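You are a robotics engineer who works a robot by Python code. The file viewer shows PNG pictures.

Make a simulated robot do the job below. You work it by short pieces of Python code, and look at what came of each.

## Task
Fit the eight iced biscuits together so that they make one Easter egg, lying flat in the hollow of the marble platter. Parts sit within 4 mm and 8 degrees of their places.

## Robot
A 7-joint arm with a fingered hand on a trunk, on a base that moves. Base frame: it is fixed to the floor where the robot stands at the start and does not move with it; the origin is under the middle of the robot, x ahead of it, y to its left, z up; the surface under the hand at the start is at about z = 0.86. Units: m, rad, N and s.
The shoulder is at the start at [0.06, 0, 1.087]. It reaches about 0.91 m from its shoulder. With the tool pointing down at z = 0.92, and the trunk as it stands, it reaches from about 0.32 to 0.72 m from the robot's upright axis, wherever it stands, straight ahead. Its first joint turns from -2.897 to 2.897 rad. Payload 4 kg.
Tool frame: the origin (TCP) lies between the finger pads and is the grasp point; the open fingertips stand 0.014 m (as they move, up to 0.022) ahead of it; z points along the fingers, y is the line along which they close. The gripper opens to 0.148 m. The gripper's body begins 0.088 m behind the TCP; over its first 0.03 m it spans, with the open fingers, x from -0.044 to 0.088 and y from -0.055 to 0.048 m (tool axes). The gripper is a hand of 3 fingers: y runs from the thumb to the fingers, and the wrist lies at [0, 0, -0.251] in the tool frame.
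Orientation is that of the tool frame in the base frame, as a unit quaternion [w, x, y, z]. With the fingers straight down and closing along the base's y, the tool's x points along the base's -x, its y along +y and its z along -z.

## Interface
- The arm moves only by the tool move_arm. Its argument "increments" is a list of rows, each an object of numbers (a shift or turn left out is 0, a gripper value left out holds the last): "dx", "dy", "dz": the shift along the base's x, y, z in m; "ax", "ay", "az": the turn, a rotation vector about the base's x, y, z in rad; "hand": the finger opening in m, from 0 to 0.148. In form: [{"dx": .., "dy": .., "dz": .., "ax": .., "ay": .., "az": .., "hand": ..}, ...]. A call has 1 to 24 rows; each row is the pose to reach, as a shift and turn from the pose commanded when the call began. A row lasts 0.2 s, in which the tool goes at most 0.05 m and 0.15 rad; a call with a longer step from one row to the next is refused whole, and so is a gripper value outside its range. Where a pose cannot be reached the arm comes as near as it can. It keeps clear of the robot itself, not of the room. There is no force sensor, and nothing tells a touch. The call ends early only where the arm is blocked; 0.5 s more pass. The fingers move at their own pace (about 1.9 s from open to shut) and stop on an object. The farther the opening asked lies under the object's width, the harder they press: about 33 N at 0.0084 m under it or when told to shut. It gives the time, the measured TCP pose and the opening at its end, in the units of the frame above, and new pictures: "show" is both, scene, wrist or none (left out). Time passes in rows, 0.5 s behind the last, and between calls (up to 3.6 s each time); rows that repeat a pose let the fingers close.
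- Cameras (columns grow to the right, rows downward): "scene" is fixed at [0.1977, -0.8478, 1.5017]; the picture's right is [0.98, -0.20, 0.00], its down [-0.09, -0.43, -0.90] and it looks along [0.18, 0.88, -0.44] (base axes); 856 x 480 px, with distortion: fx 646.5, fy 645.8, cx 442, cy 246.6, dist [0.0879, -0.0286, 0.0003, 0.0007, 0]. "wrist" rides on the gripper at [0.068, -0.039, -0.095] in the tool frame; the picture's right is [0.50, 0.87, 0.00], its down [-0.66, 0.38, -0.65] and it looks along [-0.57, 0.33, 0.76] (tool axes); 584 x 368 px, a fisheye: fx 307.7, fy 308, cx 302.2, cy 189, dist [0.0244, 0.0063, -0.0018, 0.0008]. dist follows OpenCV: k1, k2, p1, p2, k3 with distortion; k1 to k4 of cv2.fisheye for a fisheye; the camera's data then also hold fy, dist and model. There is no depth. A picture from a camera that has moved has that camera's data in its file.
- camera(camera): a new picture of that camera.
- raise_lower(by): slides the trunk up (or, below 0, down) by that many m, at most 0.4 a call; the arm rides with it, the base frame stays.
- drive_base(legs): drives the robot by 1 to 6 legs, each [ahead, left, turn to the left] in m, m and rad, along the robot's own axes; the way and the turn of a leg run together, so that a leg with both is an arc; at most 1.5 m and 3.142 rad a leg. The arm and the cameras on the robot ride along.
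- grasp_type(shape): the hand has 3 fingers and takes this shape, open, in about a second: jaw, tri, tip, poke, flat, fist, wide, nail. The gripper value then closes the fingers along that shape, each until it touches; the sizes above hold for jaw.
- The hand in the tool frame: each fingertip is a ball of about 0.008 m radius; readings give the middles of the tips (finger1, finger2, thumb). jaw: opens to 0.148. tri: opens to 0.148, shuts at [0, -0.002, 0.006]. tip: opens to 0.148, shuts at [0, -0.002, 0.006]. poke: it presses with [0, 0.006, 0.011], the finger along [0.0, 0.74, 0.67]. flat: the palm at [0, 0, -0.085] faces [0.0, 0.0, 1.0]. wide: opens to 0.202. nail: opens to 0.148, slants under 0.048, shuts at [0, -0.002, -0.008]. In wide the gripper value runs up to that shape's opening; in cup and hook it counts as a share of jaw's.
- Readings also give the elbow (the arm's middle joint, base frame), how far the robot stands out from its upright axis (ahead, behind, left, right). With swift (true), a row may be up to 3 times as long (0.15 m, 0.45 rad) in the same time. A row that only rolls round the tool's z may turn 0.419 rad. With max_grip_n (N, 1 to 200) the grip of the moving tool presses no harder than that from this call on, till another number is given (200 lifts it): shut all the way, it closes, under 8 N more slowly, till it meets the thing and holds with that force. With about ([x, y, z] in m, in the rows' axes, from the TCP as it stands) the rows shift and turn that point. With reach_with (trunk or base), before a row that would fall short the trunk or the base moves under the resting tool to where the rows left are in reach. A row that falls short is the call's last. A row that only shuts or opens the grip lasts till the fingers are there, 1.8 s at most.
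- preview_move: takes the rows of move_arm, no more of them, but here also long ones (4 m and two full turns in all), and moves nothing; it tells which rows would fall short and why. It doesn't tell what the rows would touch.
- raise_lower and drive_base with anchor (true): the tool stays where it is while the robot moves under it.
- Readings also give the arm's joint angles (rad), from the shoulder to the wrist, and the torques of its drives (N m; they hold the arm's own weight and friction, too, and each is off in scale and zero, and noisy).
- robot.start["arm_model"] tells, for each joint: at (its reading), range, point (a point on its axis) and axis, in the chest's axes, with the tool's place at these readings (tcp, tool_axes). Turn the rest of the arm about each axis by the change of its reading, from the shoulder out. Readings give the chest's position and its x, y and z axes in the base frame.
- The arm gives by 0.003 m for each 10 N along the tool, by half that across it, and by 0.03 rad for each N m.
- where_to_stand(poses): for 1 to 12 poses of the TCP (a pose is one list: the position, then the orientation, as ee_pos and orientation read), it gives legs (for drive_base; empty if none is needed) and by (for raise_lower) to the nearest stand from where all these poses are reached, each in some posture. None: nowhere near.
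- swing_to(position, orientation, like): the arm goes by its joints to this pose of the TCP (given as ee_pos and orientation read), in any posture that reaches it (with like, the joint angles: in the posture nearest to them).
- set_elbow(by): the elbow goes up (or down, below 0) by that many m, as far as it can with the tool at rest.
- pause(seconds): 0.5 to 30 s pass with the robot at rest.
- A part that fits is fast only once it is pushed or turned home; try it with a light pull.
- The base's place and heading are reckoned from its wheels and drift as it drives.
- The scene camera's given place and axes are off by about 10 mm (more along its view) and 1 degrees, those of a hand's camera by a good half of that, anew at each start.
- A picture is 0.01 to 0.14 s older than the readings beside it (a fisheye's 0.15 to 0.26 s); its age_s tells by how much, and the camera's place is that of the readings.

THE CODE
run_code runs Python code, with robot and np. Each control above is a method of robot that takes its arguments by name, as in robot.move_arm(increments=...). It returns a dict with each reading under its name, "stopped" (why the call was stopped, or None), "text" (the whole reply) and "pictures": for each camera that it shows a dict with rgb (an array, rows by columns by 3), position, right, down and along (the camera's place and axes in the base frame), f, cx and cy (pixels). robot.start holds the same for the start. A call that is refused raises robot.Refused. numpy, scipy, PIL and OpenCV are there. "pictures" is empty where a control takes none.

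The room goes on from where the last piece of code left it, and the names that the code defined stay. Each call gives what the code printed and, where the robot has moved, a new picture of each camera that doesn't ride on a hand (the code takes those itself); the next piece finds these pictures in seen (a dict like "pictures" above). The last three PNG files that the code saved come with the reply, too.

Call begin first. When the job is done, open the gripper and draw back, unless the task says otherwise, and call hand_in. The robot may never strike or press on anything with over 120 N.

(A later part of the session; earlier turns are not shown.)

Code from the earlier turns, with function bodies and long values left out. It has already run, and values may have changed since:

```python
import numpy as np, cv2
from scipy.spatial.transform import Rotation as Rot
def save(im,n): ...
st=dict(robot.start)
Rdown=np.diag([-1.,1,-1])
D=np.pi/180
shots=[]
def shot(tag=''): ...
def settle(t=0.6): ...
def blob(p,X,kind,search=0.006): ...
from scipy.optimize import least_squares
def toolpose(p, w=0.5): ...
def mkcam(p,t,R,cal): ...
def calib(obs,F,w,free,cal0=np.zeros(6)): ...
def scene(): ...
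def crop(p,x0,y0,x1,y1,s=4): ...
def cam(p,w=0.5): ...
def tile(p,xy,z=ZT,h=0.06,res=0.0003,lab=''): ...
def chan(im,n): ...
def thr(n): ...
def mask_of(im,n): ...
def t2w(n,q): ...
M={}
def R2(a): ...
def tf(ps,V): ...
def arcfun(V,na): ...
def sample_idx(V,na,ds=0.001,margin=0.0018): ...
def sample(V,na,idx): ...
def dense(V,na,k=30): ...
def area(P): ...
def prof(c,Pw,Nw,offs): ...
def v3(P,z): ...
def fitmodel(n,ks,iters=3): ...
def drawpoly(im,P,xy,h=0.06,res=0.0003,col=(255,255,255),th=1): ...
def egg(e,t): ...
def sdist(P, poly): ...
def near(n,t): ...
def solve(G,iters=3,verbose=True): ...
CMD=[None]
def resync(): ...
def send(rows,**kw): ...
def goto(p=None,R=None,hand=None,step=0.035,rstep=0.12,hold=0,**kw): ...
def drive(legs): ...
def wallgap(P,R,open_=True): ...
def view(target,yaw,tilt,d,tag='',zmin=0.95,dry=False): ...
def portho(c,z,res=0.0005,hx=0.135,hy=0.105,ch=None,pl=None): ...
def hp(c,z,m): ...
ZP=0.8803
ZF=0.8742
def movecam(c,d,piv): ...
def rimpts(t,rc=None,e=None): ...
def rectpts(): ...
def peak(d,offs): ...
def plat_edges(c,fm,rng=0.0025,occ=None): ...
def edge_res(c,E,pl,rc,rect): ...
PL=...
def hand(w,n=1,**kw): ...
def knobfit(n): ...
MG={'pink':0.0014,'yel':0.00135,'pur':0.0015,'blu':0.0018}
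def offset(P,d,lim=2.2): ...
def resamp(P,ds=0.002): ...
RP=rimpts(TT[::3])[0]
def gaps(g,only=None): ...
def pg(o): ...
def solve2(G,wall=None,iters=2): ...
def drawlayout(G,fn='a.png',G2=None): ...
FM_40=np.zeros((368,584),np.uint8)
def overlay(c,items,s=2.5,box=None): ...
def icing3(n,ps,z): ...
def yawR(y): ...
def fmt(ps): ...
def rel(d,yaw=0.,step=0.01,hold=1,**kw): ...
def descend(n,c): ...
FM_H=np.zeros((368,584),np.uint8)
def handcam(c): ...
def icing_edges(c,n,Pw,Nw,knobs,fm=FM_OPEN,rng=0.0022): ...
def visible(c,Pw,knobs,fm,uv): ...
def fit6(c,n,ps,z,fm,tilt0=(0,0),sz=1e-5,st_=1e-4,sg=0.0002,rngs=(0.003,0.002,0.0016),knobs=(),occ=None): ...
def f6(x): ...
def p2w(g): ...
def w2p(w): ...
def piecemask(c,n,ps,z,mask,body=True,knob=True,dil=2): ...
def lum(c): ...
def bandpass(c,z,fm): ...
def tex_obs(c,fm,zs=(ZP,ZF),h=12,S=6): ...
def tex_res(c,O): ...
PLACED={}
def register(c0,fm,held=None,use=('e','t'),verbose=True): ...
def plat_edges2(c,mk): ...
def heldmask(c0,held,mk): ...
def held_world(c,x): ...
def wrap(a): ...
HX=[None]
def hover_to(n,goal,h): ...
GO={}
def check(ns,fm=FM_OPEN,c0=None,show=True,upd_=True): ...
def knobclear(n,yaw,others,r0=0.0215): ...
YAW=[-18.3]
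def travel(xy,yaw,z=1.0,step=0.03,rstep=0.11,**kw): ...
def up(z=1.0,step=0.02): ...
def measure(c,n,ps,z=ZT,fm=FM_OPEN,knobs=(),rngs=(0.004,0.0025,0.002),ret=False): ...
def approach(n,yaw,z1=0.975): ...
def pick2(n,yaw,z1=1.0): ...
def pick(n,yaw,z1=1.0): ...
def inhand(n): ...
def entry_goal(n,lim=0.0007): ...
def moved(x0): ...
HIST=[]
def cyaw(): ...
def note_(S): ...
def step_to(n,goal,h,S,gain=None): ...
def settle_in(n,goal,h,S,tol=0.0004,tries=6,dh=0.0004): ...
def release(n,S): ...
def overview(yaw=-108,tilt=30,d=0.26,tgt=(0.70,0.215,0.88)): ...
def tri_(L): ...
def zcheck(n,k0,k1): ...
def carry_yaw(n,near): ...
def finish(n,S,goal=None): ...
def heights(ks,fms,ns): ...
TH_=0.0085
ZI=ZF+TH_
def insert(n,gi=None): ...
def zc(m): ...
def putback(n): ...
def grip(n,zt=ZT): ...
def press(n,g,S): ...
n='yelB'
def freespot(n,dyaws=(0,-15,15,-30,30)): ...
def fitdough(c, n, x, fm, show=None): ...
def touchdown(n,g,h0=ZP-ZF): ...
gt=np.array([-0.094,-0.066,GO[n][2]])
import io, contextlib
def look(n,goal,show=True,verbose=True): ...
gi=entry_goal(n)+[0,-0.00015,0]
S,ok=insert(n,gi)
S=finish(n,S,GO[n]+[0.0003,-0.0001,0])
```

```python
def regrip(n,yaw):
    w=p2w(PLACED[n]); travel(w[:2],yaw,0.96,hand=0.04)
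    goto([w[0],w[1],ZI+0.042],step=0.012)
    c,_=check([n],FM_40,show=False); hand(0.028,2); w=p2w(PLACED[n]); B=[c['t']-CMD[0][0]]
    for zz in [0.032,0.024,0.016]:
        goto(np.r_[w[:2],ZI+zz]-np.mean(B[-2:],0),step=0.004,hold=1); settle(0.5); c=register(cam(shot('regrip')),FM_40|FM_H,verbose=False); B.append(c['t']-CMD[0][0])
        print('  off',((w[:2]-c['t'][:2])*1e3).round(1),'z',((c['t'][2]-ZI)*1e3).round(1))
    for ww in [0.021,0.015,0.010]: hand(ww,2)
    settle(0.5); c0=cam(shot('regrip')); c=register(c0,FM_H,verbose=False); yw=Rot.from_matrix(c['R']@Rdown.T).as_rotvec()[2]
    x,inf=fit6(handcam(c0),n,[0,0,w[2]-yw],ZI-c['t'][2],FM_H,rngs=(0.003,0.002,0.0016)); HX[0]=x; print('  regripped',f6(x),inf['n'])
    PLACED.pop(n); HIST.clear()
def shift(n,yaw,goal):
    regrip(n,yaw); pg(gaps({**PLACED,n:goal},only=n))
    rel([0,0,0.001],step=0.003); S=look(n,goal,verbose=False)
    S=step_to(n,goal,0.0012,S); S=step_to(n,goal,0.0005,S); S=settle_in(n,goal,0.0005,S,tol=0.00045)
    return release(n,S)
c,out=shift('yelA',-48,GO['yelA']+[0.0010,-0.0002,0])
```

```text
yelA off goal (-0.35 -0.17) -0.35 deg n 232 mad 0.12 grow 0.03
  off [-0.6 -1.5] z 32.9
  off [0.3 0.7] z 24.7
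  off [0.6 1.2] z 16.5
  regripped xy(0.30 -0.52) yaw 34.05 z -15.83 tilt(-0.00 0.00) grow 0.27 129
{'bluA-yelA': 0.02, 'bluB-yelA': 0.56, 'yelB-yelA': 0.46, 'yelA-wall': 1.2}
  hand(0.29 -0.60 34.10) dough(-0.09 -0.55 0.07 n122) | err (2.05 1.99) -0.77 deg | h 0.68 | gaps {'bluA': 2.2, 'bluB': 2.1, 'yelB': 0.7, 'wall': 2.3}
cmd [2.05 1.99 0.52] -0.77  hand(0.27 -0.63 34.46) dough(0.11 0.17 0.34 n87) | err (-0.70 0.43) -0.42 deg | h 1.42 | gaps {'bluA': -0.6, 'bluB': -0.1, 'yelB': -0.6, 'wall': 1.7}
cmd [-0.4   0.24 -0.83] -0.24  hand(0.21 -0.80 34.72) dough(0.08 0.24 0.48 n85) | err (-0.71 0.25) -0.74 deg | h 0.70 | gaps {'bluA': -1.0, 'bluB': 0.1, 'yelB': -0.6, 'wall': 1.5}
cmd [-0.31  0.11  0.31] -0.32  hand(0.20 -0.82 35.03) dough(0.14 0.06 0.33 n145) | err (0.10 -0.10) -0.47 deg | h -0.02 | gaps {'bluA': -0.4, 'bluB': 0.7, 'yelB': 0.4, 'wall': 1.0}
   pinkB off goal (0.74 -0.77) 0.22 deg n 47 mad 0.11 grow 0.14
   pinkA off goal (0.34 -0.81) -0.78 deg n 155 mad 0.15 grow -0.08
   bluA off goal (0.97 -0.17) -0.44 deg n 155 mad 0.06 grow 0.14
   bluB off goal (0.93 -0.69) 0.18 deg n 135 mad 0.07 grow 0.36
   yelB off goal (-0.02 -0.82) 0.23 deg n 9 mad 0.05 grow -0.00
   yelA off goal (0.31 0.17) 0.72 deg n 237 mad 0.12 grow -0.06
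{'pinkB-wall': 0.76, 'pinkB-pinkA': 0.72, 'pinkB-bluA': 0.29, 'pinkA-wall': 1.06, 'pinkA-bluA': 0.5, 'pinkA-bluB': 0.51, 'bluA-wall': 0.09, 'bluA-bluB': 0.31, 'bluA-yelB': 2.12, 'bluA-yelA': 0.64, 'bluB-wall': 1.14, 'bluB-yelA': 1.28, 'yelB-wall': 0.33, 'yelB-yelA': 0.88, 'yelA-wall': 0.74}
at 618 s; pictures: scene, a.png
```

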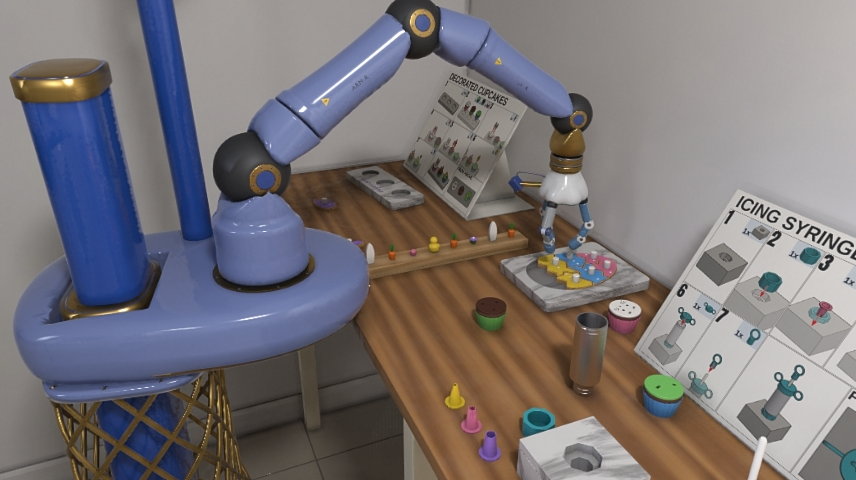

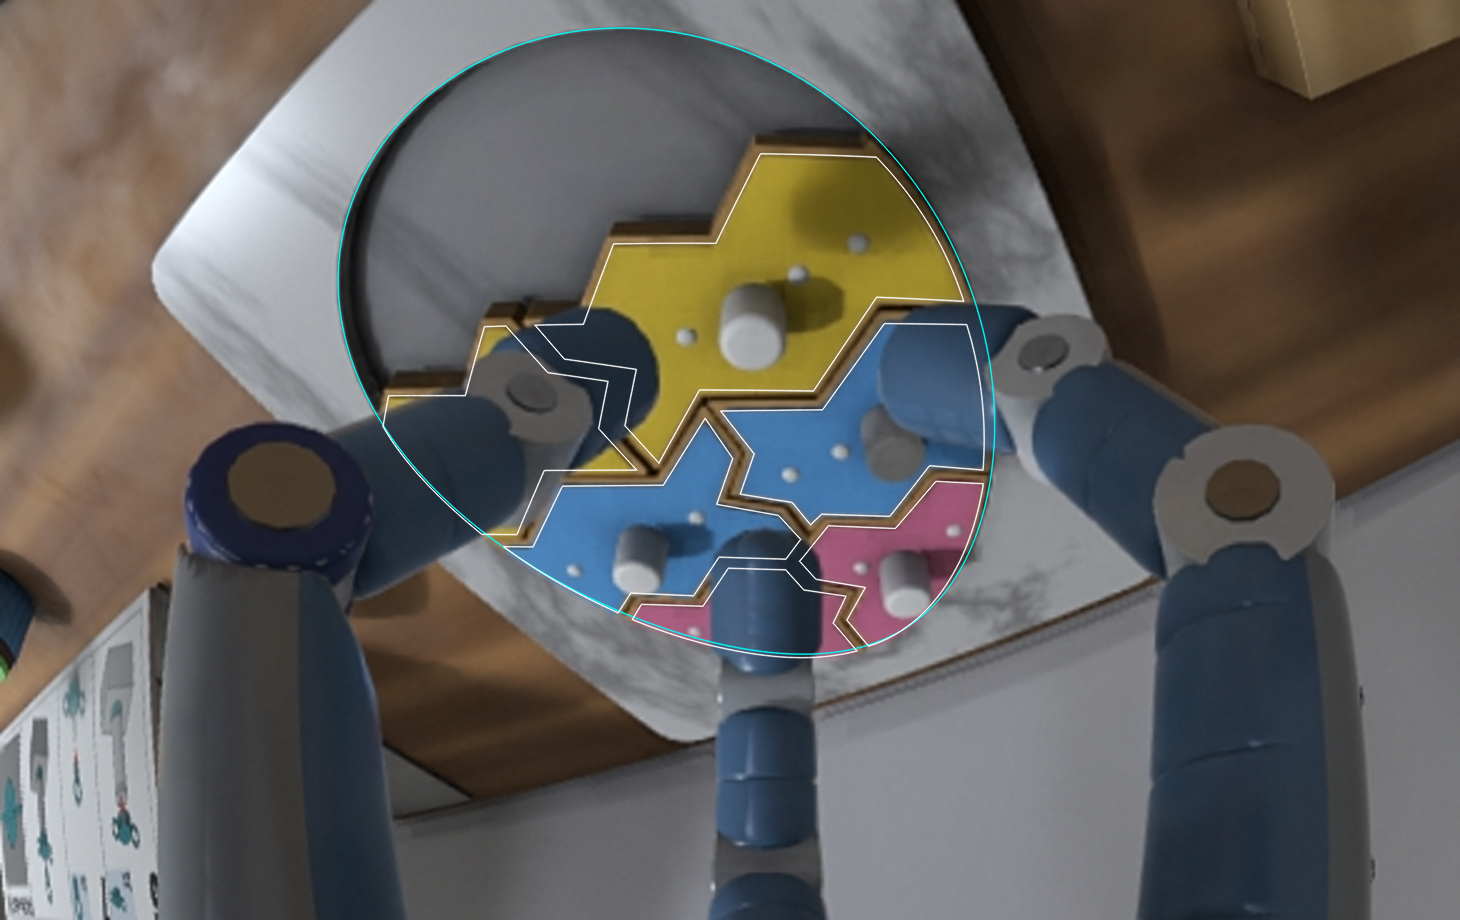

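```python
up(0.96)
c,out=shift('yelB',-52,GO['yelB']+[0.0012,0.0001,0])
c=overview(tgt=(0.66,0.21,0.88))
for m in ['purB','purA']: entry_goal(m)
```

```text
yelB off goal (0.38 -0.65) -0.21 deg n 201 mad 0.10 grow 0.11
  off [ 0.2 -1. ] z 32.9
  off [ 0.5 -1.2] z 23.8
  off [-0.3 -0.6] z 16.6
  regripped xy(0.54 -0.26) yaw 109.42 z -15.19 tilt(0.00 0.00) grow 0.17 107
{'bluA-yelB': 0.84, 'yelA-yelB': 1.3, 'yelB-wall': 0.77}
  hand(0.58 -0.20 109.25) dough(-0.24 -0.43 -0.21 n65) | err (1.22 0.95) 0.88 deg | h 0.58 | gaps {'bluA': 1.3, 'yelA': 1.6, 'wall': -0.1}
cmd [1.22 0.95 0.62] 0.88  hand(0.54 -0.19 109.75) dough(-0.21 -0.50 -0.32 n67) | err (-0.04 0.04) -0.07 deg | h 1.28 | gaps {'bluA': 0.8, 'yelA': 1.4, 'wall': 0.7}
cmd [-0.02  0.03 -0.75] -0.04  hand(0.63 -0.20 109.32) dough(-0.30 -0.57 -0.45 n67) | err (-0.17 0.57) 0.43 deg | h 0.28 | gaps {'bluA': 0.4, 'yelA': 1.5, 'wall': 0.0}
cmd [-0.07  0.25  0.5 ] 0.19  hand(0.59 -0.23 109.32) dough(-0.25 -0.53 -0.46 n67) | err (-0.29 0.49) -0.07 deg | h 0.97 | gaps {'bluA': 0.6, 'yelA': 1.6, 'wall': 0.2}
cmd [-0.1   0.18 -0.83] -0.02  hand(0.56 -0.27 109.19) dough(-0.20 -0.50 -0.37 n67) | err (0.06 -0.25) 0.02 deg | h 0.28 | gaps {'bluA': 0.7, 'yelA': 1.1, 'wall': 1.0}
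   pinkB off goal (0.33 -0.43) 0.24 deg n 92 mad 0.06 grow -0.22
   pinkA off goal (0.68 0.33) 0.63 deg n 37 mad 0.04 grow -0.00
   bluA off goal (1.18 0.19) -0.18 deg n 171 mad 0.13 grow 0.32
   bluB off goal (0.66 -0.26) 0.40 deg n 204 mad 0.08 grow 0.23
   yelA off goal (0.27 0.33) 0.40 deg n 330 mad 0.17 grow 0.06
   yelB off goal (0.16 0.48) 1.20 deg n 223 mad 0.12 grow 0.02
{'pinkB-wall': 0.49, 'pinkB-pinkA': 0.79, 'pinkB-bluA': 0.31, 'pinkA-wall': 1.06, 'pinkA-bluA': 0.18, 'pinkA-bluB': 0.41, 'bluA-wall': 0.37, 'bluA-bluB': 0.39, 'bluA-yelA': 1.12, 'bluA-yelB': 1.45, 'bluB-wall': 0.81, 'bluB-yelA': 1.3, 'yelA-wall': 0.6, 'yelA-yelB': 0.59, 'yelB-wall': 1.33}
   pinkB off goal (0.18 -0.30) 0.17 deg n 256 mad 0.07 grow -0.11
   pinkA off goal (0.17 -0.76) -0.55 deg n 249 mad 0.12 grow -0.12
   bluA off goal (0.94 0.02) -0.55 deg n 334 mad 0.14 grow 0.19
   bluB off goal (0.60 -0.61) 0.18 deg n 221 mad 0.06 grow 0.26
   yelA off goal (0.04 0.22) 0.35 deg n 396 mad 0.13 grow 0.14
   yelB off goal (-0.04 0.28) 1.40 deg n 262 mad 0.11 grow 0.16
{'pinkB-wall': 0.69, 'pinkB-pinkA': 0.83, 'pinkB-bluA': 0.4, 'pinkA-wall': 1.15, 'pinkA-bluA': 0.34, 'pinkA-bluB': 0.59, 'bluA-wall': 0.25, 'bluA-bluB': 0.13, 'bluA-yelA': 1.29, 'bluA-yelB': 1.25, 'bluB-wall': 1.22, 'bluB-yelA': 1.33, 'yelA-wall': 0.7, 'yelA-yelB': 0.59, 'yelB-wall': 1.06}
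entry goal shift [0.21 0.1  0.2 ]
{'yelA-purB': 1.1, 'purB-wall': 1.02}
entry goal shift [-0.16 -0.09 -0.11]
{'yelA-purA': 1.34, 'yelB-purA': 0.85, 'purA-wall': 0.89}
at 649 s; pictures: scene, a.png, b.png
```

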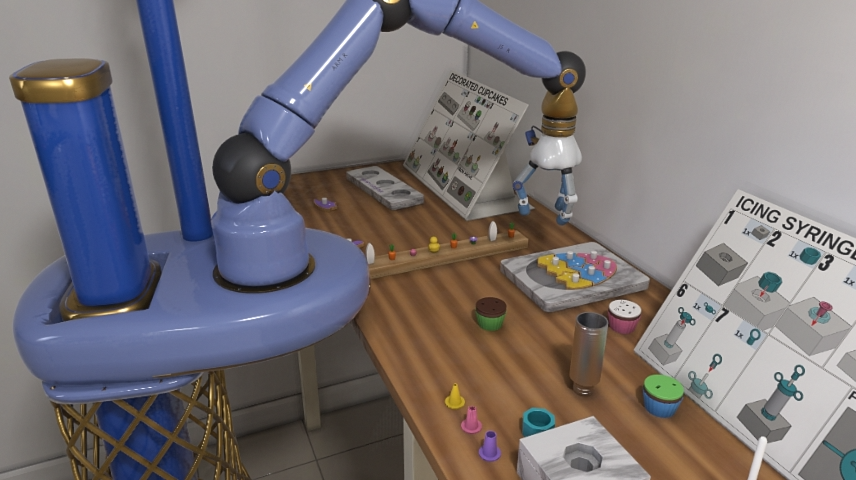

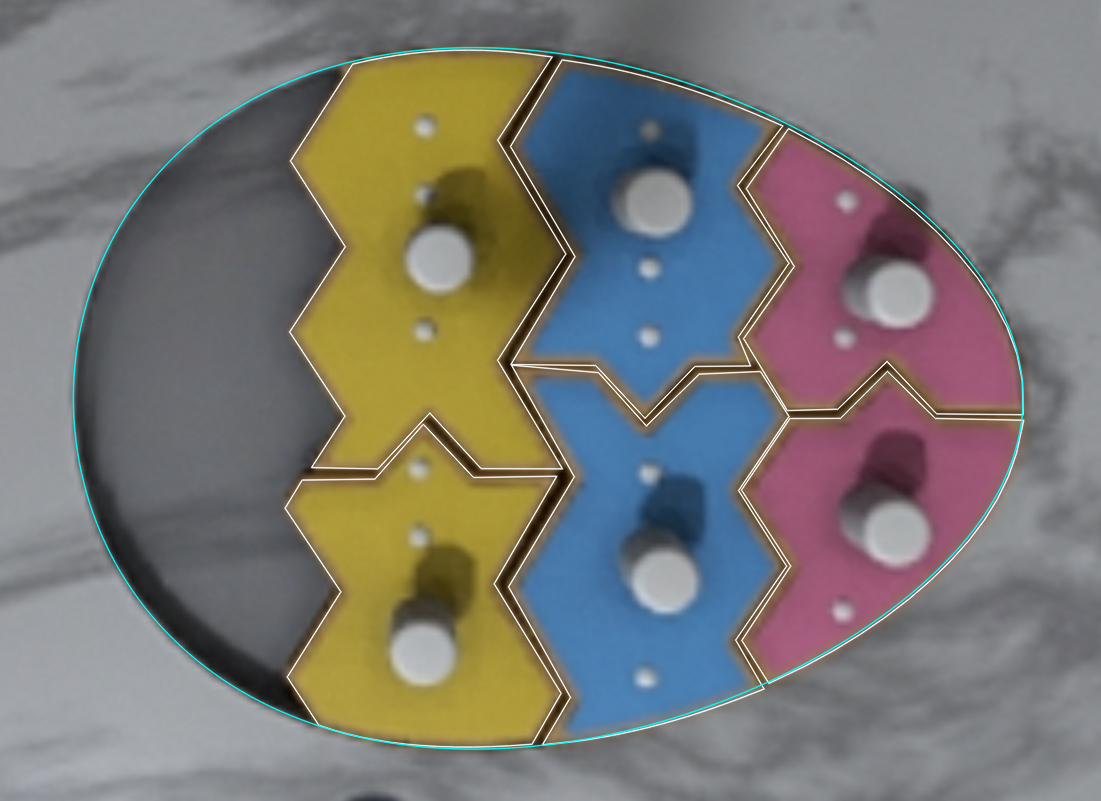

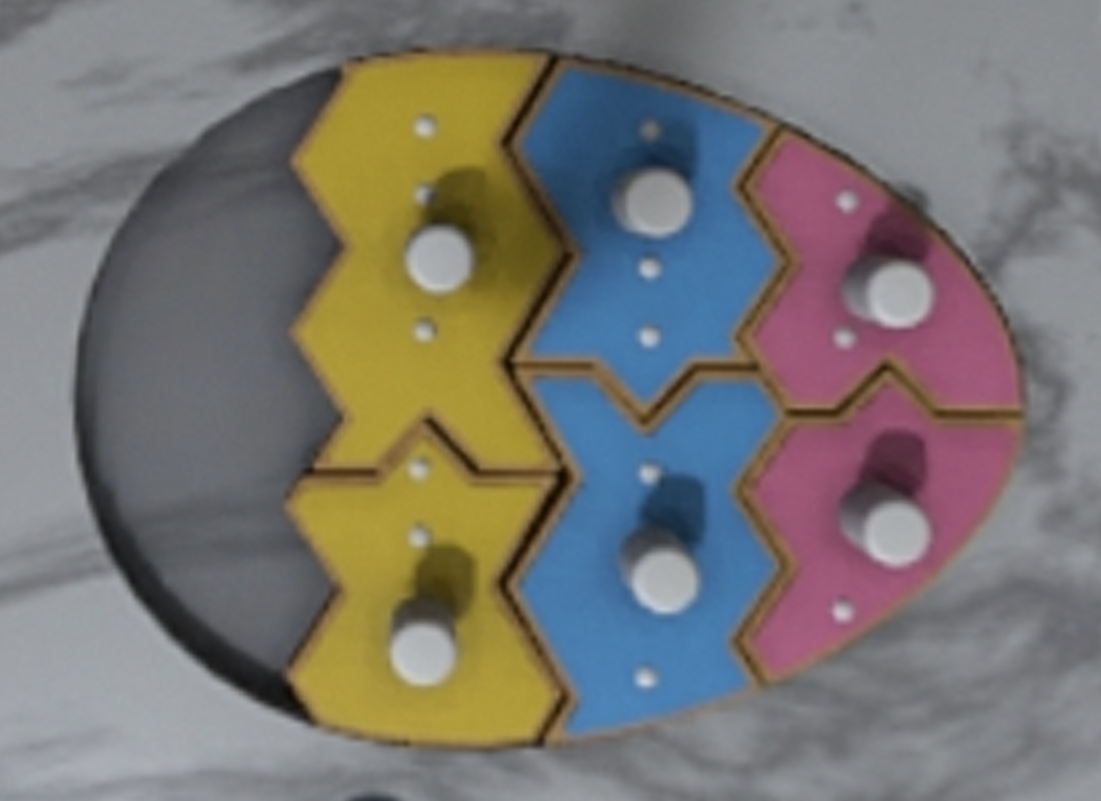

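```python
FM_28=cv2.morphologyEx(FM_40|FM_H,cv2.MORPH_CLOSE,np.ones((3,3),np.uint8))
def nudge(n,want,yaw=-78):
    w=p2w(PLACED[n]); u=np.array([np.cos((yaw+90)*D),np.sin((yaw+90)*D)])
    travel(w[:2],yaw,0.96,hand=0.04)
    goto([w[0],w[1],ZI+0.042],step=0.012)
    c,_=check([n],FM_40,show=False); hand(0.028,2); w=p2w(PLACED[n]); B=[c['t']-CMD[0][0]]; g0=PLACED[n].copy()
    def meas():
        settle(0.5); c=register(cam(shot('nudge')),FM_28,verbose=False); B.append(c['t']-CMD[0][0])
        x,inf=fit6(c,n,p2w(PLACED[n]),ZI,FM_28,rngs=(0.002,0.0016)); PLACED[n]=w2p(x[:3])
        print('  tool',(((c['t'][:2]-w[:2])@R2(PL[2]))*1e3).round(1),'z',((c['t'][2]-ZI)*1e3).round(1),'piece off',((PLACED[n]-GO[n])[:2]*1e3).round(2),round(wrap(PLACED[n][2]-GO[n][2])/D,2),inf['n']); return c
    for zz,s_ in [(0.03,0),(0.022,0.002),(0.0178,0.004)]:
        goto(np.r_[w[:2]+u*s_,ZI+zz]-np.mean(B[-2:],0),step=0.004,hold=1); c=meas()
    gref=PLACED[n].copy()
    for s_ in [0.006,0.007,0.008,0.0088,0.0096,0.0104]:
        goto(np.r_[w[:2]+u*s_,ZI+0.0178]-np.mean(B[-3:],0),step=0.002,hold=1); c=meas()
        if (PLACED[n]-gref)[0]>want: break
    print(st['fingertips'])
    goto(np.r_[w[:2]+u*0.002,ZI+0.019]-np.mean(B[-3:],0),step=0.003); rel([0,0,0.016],step=0.005,hold=0); rel([0,0,0.01],hand=0.04,hold=2)
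    check([n],FM_40); up(0.96)
print(knobclear('yelB',-78,['bluA','yelA']),knobclear('yelA',-78,['bluA','bluB','yelB']))
nudge('yelB',0.001)
```

```text
0.014799031011235347 0.012509505053088336
   yelB off goal (0.17 0.33) 1.07 deg n 225 mad 0.12 grow 0.15
  tool [-0.   0.1] z 29.4 piece off [0.23 0.5 ] 1.43 109
  tool [ 1.9 -0.4] z 20.3 piece off [0.22 0.39] 1.31 93
  tool [4.1 0.5] z 17.3 piece off [0.21 0.35] 1.27 89
  tool [5.2 0.2] z 17.0 piece off [0.07 0.37] 1.1 89
  tool [ 6.2 -0.2] z 17.7 piece off [0.17 0.41] 1.36 90
  tool [ 7.6 -0.4] z 18.3 piece off [0.53 0.36] 1.57 93
  tool [ 9.5 -0.4] z 17.8 piece off [2.25 0.3 ] 0.28 91
[[0.0199, 0.0112, 0.0063], [-0.0189, 0.0105, 0.0052], [0.0, -0.0223, 0.0061]]
   yelB off goal (2.31 0.19) 0.24 deg n 231 mad 0.11 grow 0.12
at 666 s; pictures: scene, a.png
```

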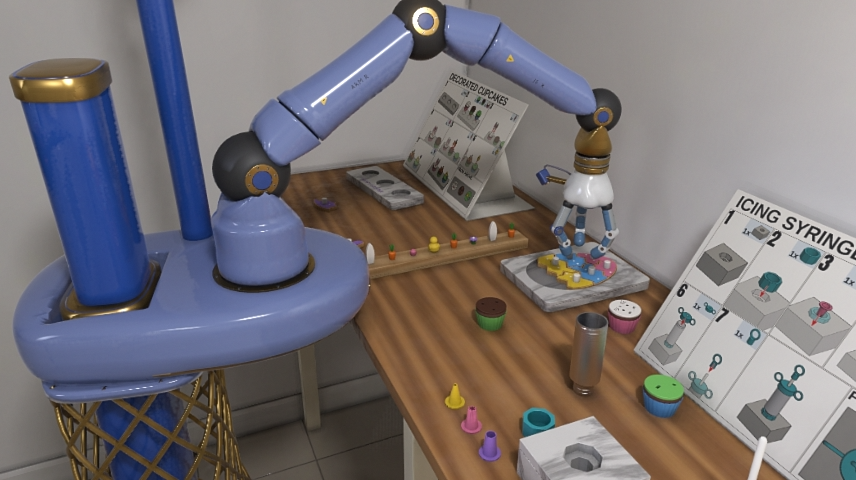

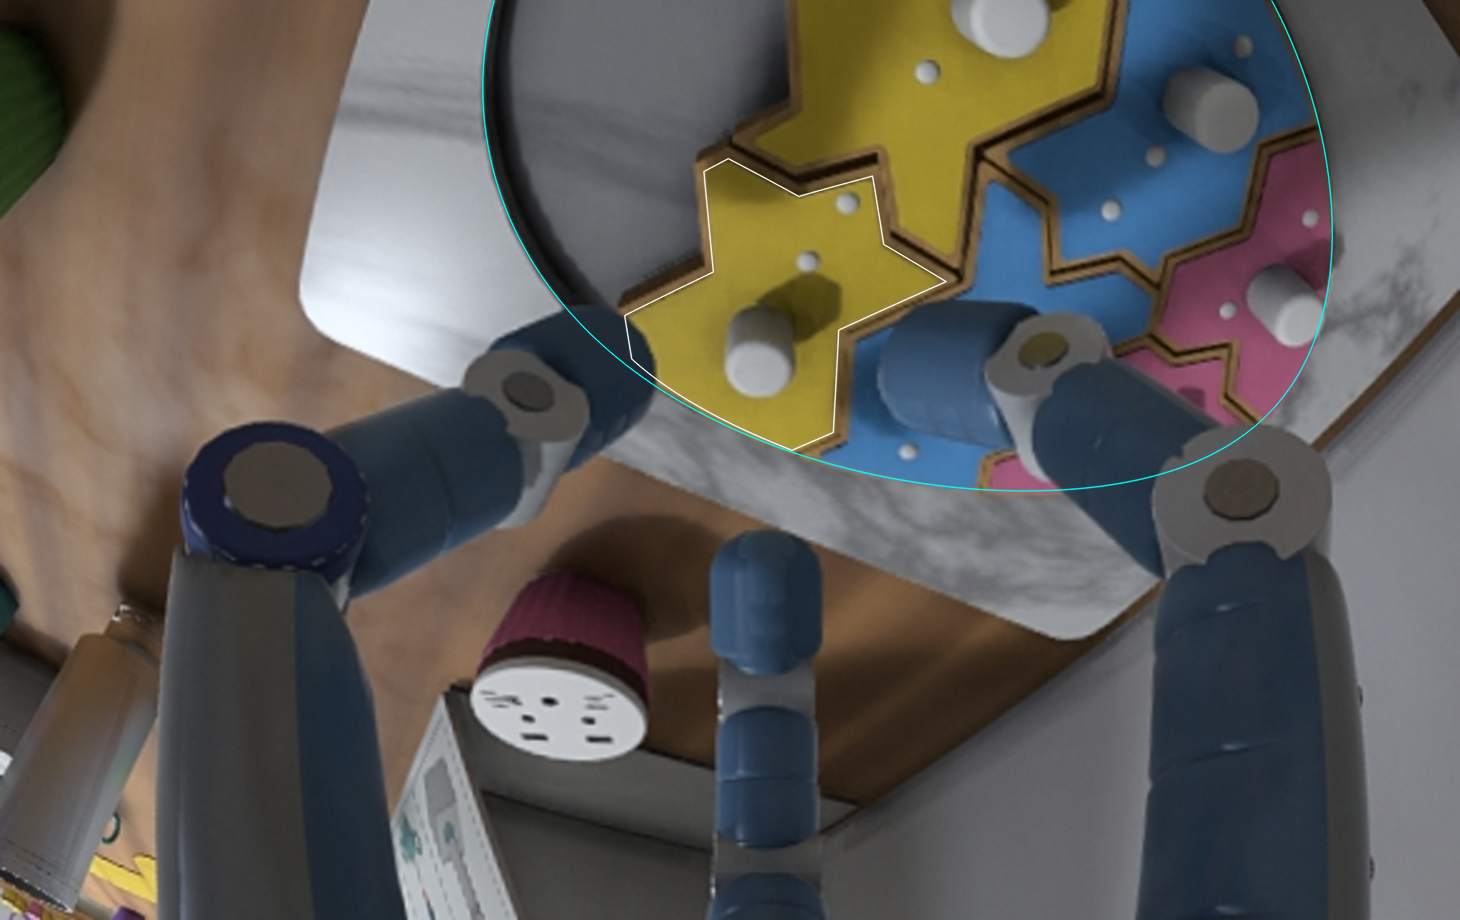

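```python
c=overview(tgt=(0.66,0.21,0.88))
for m in ['purB','purA']: entry_goal(m)
```

```text
pinkB off goal (0.26 -0.23) -0.02 deg n 220 mad 0.08 grow -0.11
   pinkA off goal (0.14 -0.68) -0.42 deg n 253 mad 0.11 grow -0.16
   bluA off goal (1.36 0.25) -0.02 deg n 340 mad 0.12 grow 0.22
   bluB off goal (0.53 -0.57) 0.21 deg n 240 mad 0.07 grow 0.23
   yelA off goal (0.09 0.30) 0.40 deg n 395 mad 0.13 grow 0.15
   yelB off goal (2.11 0.25) 0.45 deg n 241 mad 0.12 grow 0.11
{'pinkB-wall': 0.69, 'pinkB-pinkA': 0.8, 'pinkB-bluA': 0.18, 'pinkA-wall': 1.13, 'pinkA-bluA': -0.01, 'pinkA-bluB': 0.58, 'bluA-wall': 0.38, 'bluA-bluB': 0.19, 'bluA-yelA': 1.43, 'bluA-yelB': 0.44, 'bluB-wall': 1.2, 'bluB-yelA': 1.2, 'yelA-wall': 0.63, 'yelA-yelB': 0.54, 'yelB-wall': 0.98}
entry goal shift [0.22 0.1  0.2 ]
{'yelA-purB': 1.12, 'purB-wall': 1.03}
entry goal shift [ 0.24  0.32 -0.02]
{'yelA-purA': 1.3, 'yelB-purA': 2.65, 'purA-wall': 1.26}
at 673 s; pictures: scene, a.png, b.png
```

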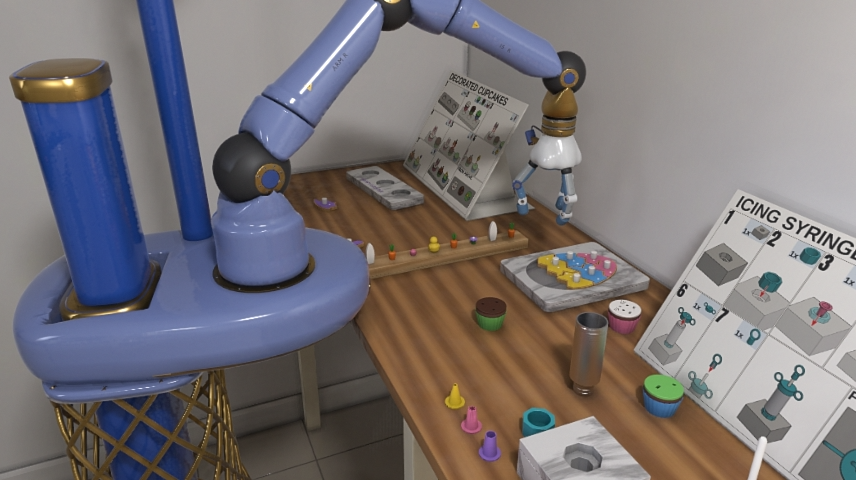

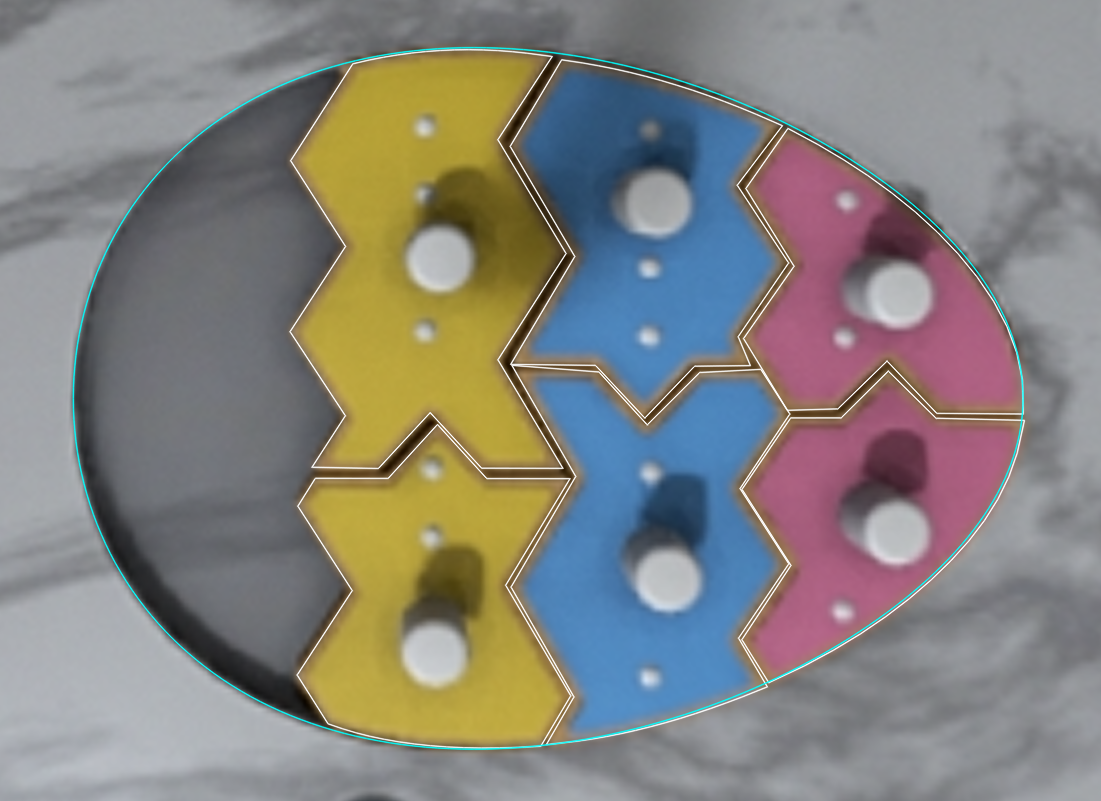

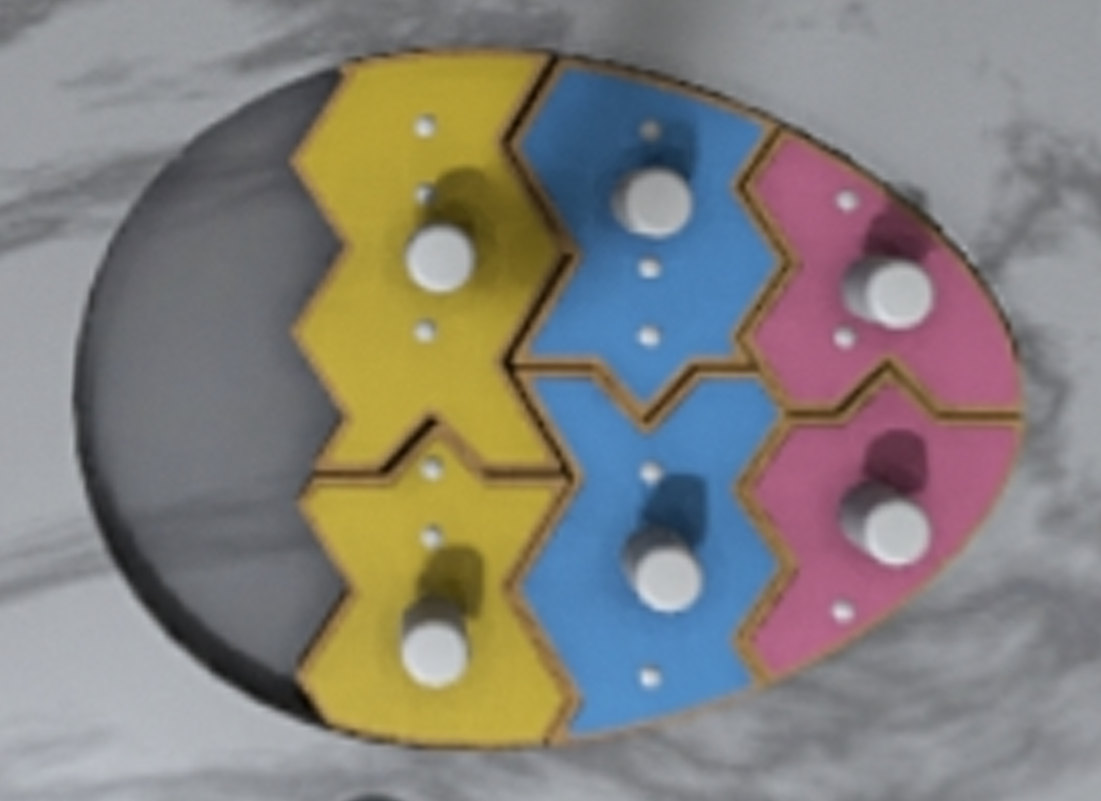

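```python
nudge('yelA',0.0005)
c=overview(tgt=(0.66,0.21,0.88))
for m in ['purB','purA']: entry_goal(m)
for m,o in [('purB',['yelA','yelB']),('purA',['yelA','yelB','purB'])]: print(m,[(y,int(knobclear(m,y,o)*1000)) for y in range(-220,80,10)])
```

```text
yelA off goal (0.16 0.37) 0.25 deg n 272 mad 0.12 grow 0.08
  tool [-0.2  1. ] z 27.9 piece off [0.45 0.33] 0.69 128
  tool [2.  1.1] z 21.7 piece off [0.65 0.23] 0.57 109
  tool [3.7 0.6] z 18.6 piece off [0.56 0.21] 0.29 110
  tool [ 5.9 -0. ] z 18.0 piece off [0.69 0.22] 0.53 115
  tool [ 6.9 -0.4] z 17.7 piece off [0.71 0.23] 0.62 116
  tool [8.3 0.2] z 17.4 piece off [1.04 0.33] 0.63 118
  tool [ 9.4 -0.2] z 18.1 piece off [2.05 0.18] 0.49 120
[[0.0185, 0.0109, 0.0061], [-0.0181, 0.0105, 0.0059], [-0.0002, -0.0225, 0.0065]]
   yelA off goal (1.44 0.18) 0.03 deg n 283 mad 0.12 grow 0.10
   pinkB off goal (0.27 -0.15) 0.15 deg n 240 mad 0.07 grow -0.09
   pinkA off goal (0.10 -0.75) -0.54 deg n 232 mad 0.15 grow -0.06
   bluA off goal (1.32 0.21) 0.06 deg n 346 mad 0.11 grow 0.22
   bluB off goal (0.61 -0.44) 0.12 deg n 272 mad 0.07 grow 0.23
   yelA off goal (1.37 0.16) 0.17 deg n 396 mad 0.12 grow 0.16
   yelB off goal (2.16 0.26) 0.51 deg n 242 mad 0.12 grow 0.11
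{'pinkB-wall': 0.76, 'pinkB-pinkA': 0.62, 'pinkB-bluA': 0.26, 'pinkA-wall': 1.22, 'pinkA-bluA': -0.03, 'pinkA-bluB': 0.45, 'bluA-wall': 0.38, 'bluA-bluB': 0.44, 'bluA-yelA': 0.5, 'bluA-yelB': 0.34, 'bluB-wall': 1.08, 'bluB-yelA': 0.35, 'yelA-wall': 0.84, 'yelA-yelB': 1.27, 'yelB-wall': 1.0}
entry goal shift [ 0.61 -0.17  0.2 ]
{'yelA-purB': 1.7, 'purB-wall': 1.43}
entry goal shift [ 0.58  0.32 -0.13]
{'yelA-purA': 1.96, 'yelB-purA': 2.39, 'purA-wall': 1.65}
purB [(-220, 9), (-210, 14), (-200, 19), (-190, 17), (-180, 13), (-170, 7), (-160, 2), (-150, -1), (-140, -3), (-130, -2), (-120, 0), (-110, 4), (-100, 9), (-90, 14), (-80, 19), (-70, 17), (-60, 13), (-50, 7), (-40, 2), (-30, -1), (-20, -3), (-10, -2), (0, 0), (10, 4), (20, 9), (30, 14), (40, 19), (50, 17), (60, 13), (70, 7)]
purA [(-220, 15), (-210, 13), (-200, 12), (-190, 7), (-180, 2), (-170, 0), (-160, 0), (-150, 1), (-140, 5), (-130, 10), (-120, 16), (-110, 20), (-100, 15), (-90, 13), (-80, 12), (-70, 7), (-60, 2), (-50, 0), (-40, 0), (-30, 1), (-20, 5), (-10, 10), (0, 16), (10, 20), (20, 15), (30, 13), (40, 12), (50, 7), (60, 2), (70, 0)]
at 697 s; pictures: scene, a.png, b.png
```

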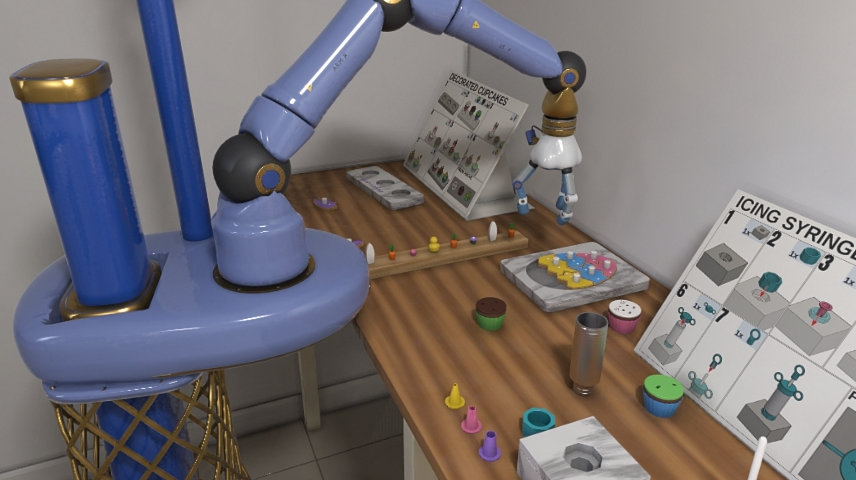

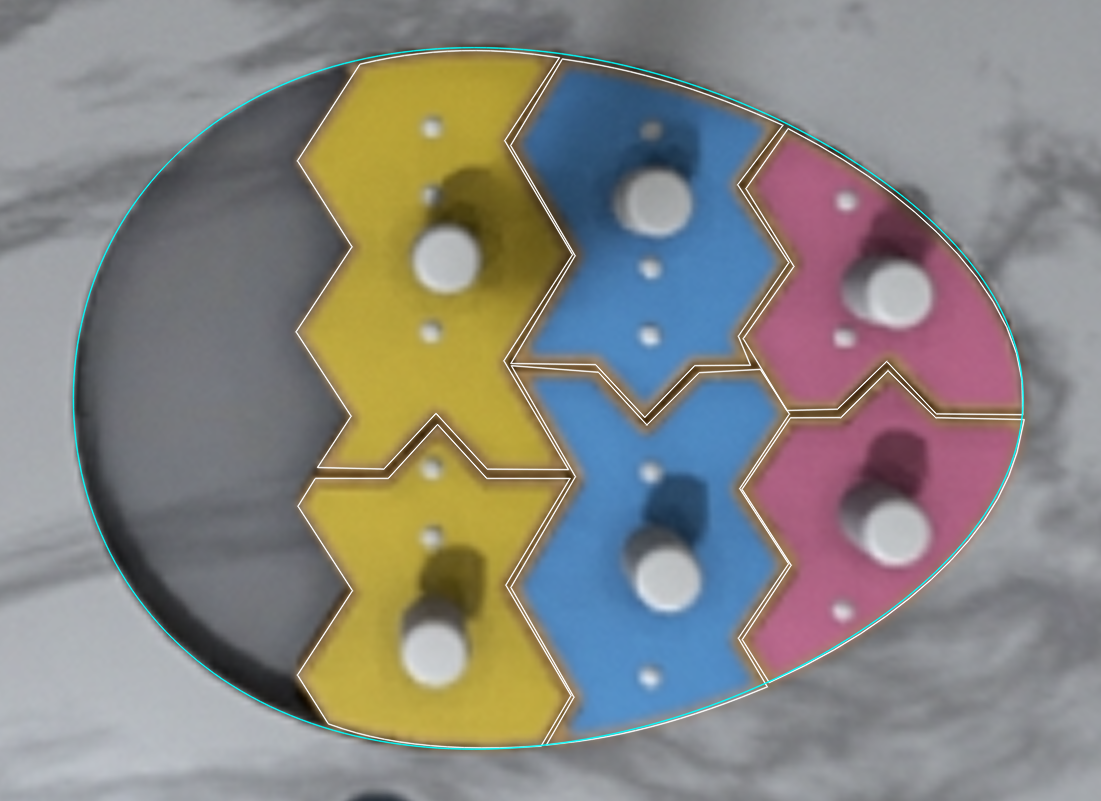

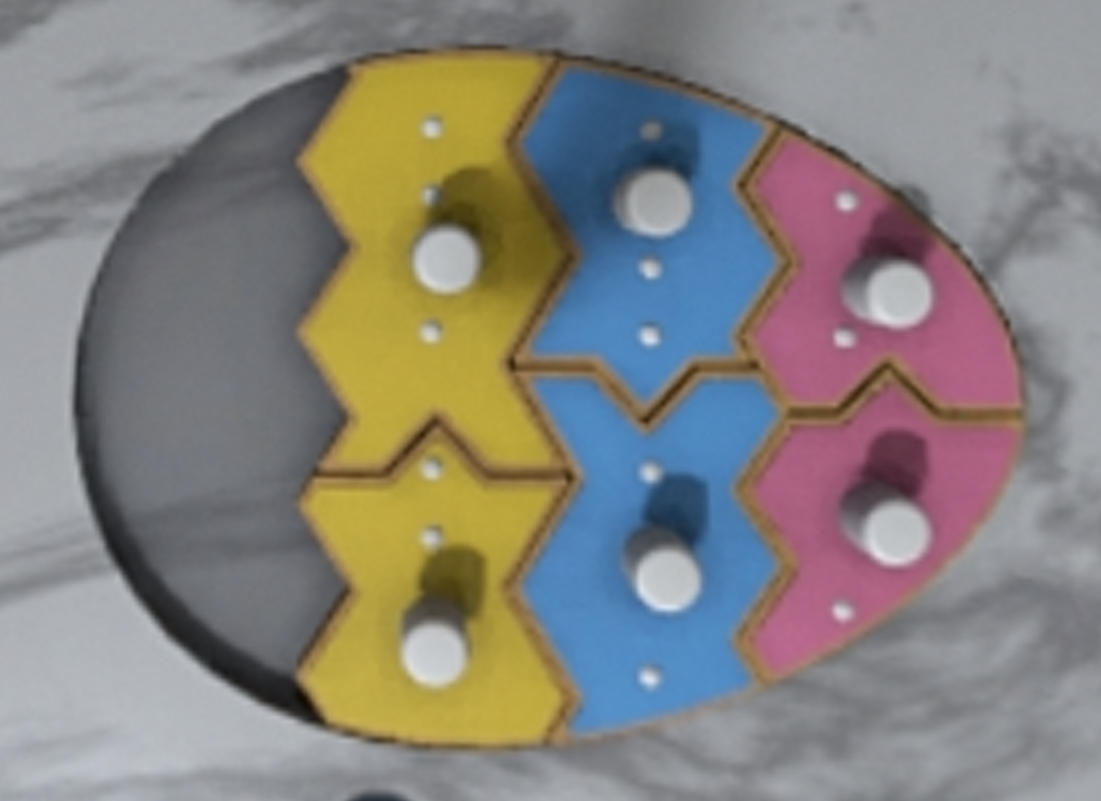

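```python
ZG=0.884
travel((0.42,0.46),-130,1.02)
n='purB'; pick(n,-146,1.0); zc(n)
```

```text
purB (0.2258 0.6876 0.0°) 192 0.07 tool [0.2222 0.689  0.913 ] cmd [0.2253 0.6876 0.912 ] tilt [ 0.21 -0.08]
low (0.2264 0.6878 0.1°) 119 0.04 off mm [-0.7  0.9] tool [0.227  0.6869 0.8955] cmd [0.2289 0.6862 0.896 ]
down (0.2268 0.6873 -0.0°) 90 0.04 off mm [-1.7 -0.6] tool [0.2284 0.688  0.885 ] cmd [0.2282 0.6871 0.8845] tilt [ 3.6 -1.4]
again [-1.2 -0.5] 0.8844
   0.031 0.0306 [[0.0207, 0.0111, 0.0062], [-0.0209, 0.0121, 0.0068], [0.0006, -0.0234, 0.0061]]
   0.025 0.0229 [[0.0155, 0.0094, 0.0057], [-0.0164, 0.0085, 0.0061], [0.0, -0.0205, 0.0059]]
   0.02 0.0188 [[0.0114, 0.0063, 0.0042], [-0.0097, 0.0068, 0.0035], [-0.0001, -0.0151, 0.0044]]
   0.015 0.0169 [[0.0101, 0.0043, 0.004], [-0.0084, 0.0053, 0.0038], [-0.0005, -0.0144, 0.0039]]
   0.01 0.0171 [[0.0094, 0.0055, 0.0024], [-0.0096, 0.0053, 0.0029], [-0.0006, -0.0135, 0.0039]]
z [0.8844 0.8845 0.8844 0.8844 0.8844 0.8843 0.8843] 0.0172 [[0.0094, 0.0055, 0.0024], [-0.0096, 0.0053, 0.0029], [-0.0006, -0.0135, 0.0039]]
gripped xy(0.48 -1.29) yaw 143.25 z -16.36 tilt(0.00 -0.00) grow 0.34 112 0.07
lifted  xy(0.16 -1.67) yaw 143.14 z -16.36 tilt(0.00 -0.00) grow 0.30 109 0.09
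  free  xy(0.35 -1.67) yaw 143.11 z -16.09 tilt(1.02 -1.67) grow 0.28
278 purB hover 0.0403 read z -44.50/-45.44 xy(-2.55 2.71) yaw 145.89 z -44.01 tilt(0.00 0.02) grow 0.09 191 sd z 0.79
279 purB low 0.0403 read z -28.00/-27.10 xy(0.00 -1.25) yaw 145.89 z -27.39 tilt(-0.02 -0.01) grow 0.05 119 sd z 1.09
280 purB down 0.0403 read z -17.30/-16.64 xy(1.63 -0.58) yaw 145.86 z -16.73 tilt(-0.00 -0.01) grow 0.11 91 sd z 1.48
281 purB down 0.0403 read z -16.60/-16.14 xy(1.02 -0.54) yaw 146.52 z -15.86 tilt(-0.02 -0.02) grow 0.18 93 sd z 1.46
282 close 0.0306 read z -16.70/-16.24 xy(0.80 -0.69) yaw 146.43 z -15.49 tilt(0.00 -0.00) grow 0.10 50 sd z 1.61
283 close 0.0229 read z -16.60/-16.14 xy(0.41 -0.99) yaw 146.32 z -15.29 tilt(-0.03 -0.01) grow 0.12 77 sd z 1.09
284 close 0.0188 read z -16.60/-16.14 xy(0.02 -1.13) yaw 144.09 z -15.65 tilt(0.04 0.01) grow 0.27 104 sd z 0.99
285 close 0.0169 read z -16.70/-16.13 xy(-0.30 -1.68) yaw 142.93 z -15.34 tilt(-0.00 -0.00) grow 0.20 110 sd z 0.99
286 close 0.0171 read z -16.60/-16.04 xy(-0.27 -1.77) yaw 142.41 z -15.00 tilt(0.02 -0.01) grow 0.20 112 sd z 0.98
287 closed 0.0172 read z -16.60/-16.05 xy(-0.49 -1.81) yaw 142.71 z -14.63 tilt(0.03 -0.00) grow 0.17 112 sd z 0.97
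at 717 s; pictures: scene, a.png, b.png
```

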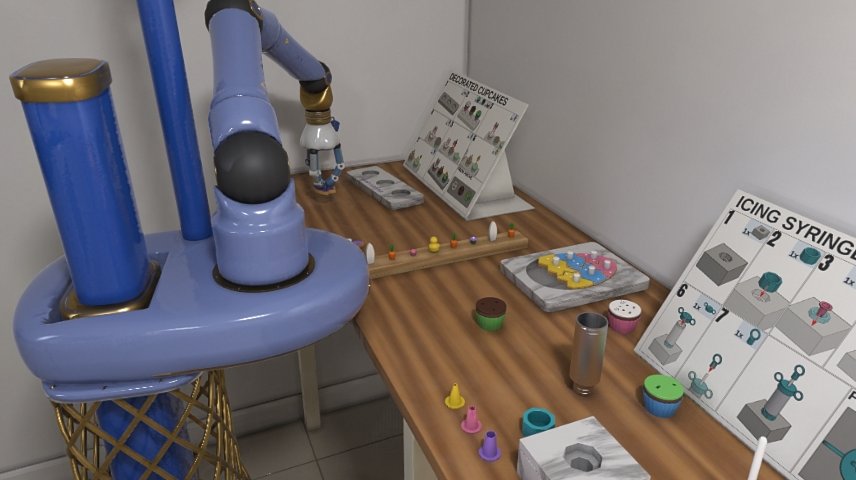

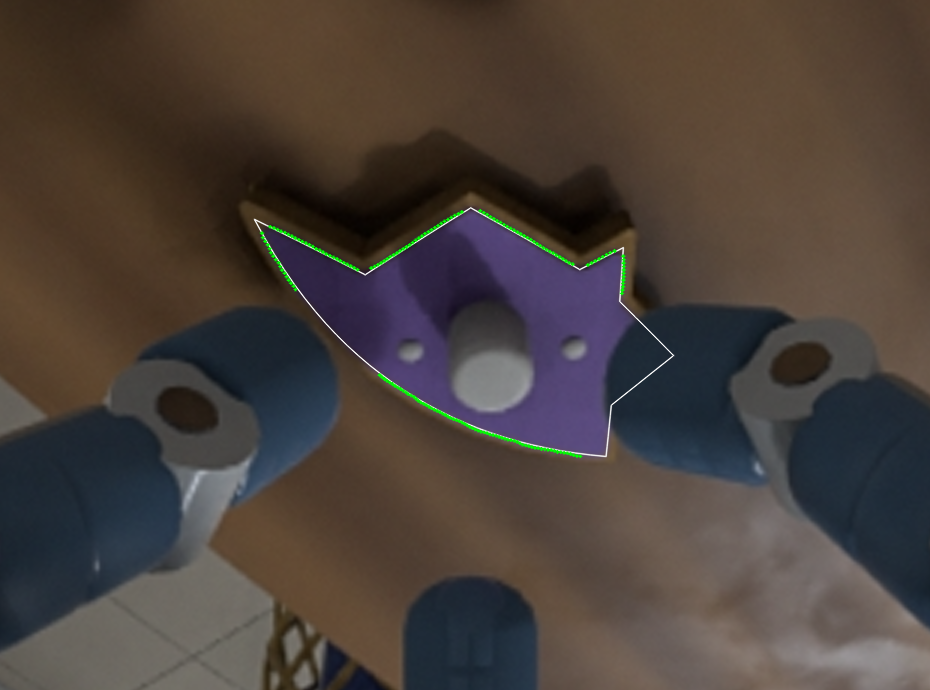

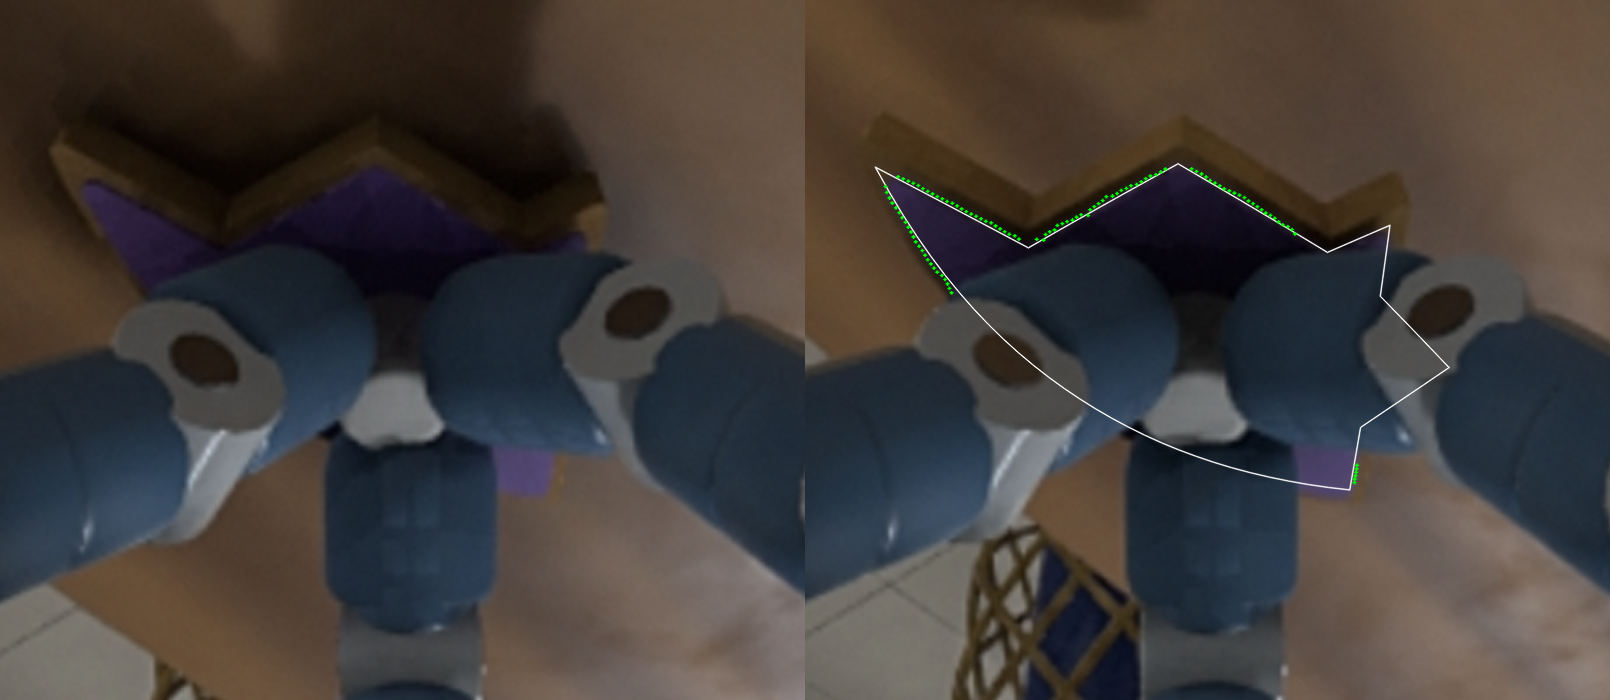

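```python
HX[0][3]=-0.0161
up(0.99); y=carry_yaw(n,-200); print(y,knobclear(n,y,PLACED))
travel((0.38,0.47),-165,0.995,step=0.025)
travel((0.60,0.25),y,0.985,step=0.025,rstep=0.09); settle(0.5); inhand(n)
gi=entry_goal(n)
hover_to(n,gi,0.018); S=look(n,gi)
c0=cam(shots[-1])
for u in ['e','t']: register(c0,FM_H,(n,HX[0]),use=(u,))
for m in ['yelA','yelB']:
    x,inf=fit6(S[0],m,p2w(PLACED[m]),ZI,heldmask(c0,(n,HX[0]),FM_H),rngs=(0.002,0.0016)); print(m,((w2p(x[:3])-PLACED[m])*[1e3,1e3,57]).round(2),inf and inf['n'])
```

```text
-196.62030372040724 0.020606320502806374
xy(-0.13 -1.74) yaw 142.41 z -16.10 tilt(0.00 -0.00) grow 0.31 110 | free xy(0.16 -1.73) yaw 142.52 z -15.85 tilt(1.49 -1.98) grow 0.31
entry goal shift [ 0.61 -0.17  0.2 ]
{'yelA-purB': 1.7, 'purB-wall': 1.43}
hover [0.621  0.2388 0.9168] 164.3 wall 0.109 every row is in reach

  reg ('e', 't') 71 41 d [-0.09  1.02 -1.27 -0.25  0.15  0.25] sd [0.12 0.11 0.08] edge mad 0.10
  hand(-0.08 -1.88 142.11) dough(0.18 -0.06 -0.57 n90) | err (0.86 -1.74) 0.66 deg | h 18.04 | gaps {'yelA': 1.6, 'wall': -0.2}
  reg ('e',) 29 0 d [-0.06  0.3   0.14  0.05  0.02 -0.01] sd [0.69 0.36 0.66] edge mad 0.05
  reg ('t',) 0 41 d [-0.15  0.9  -1.39  0.27  0.17  0.12] sd [0.15 0.17 0.19] edge mad 0.00
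yelA [-0.04  0.03  0.03] 308
yelB [-0.03 -0.26 -0.12] 262
at 727 s; pictures: scene, a.png
```

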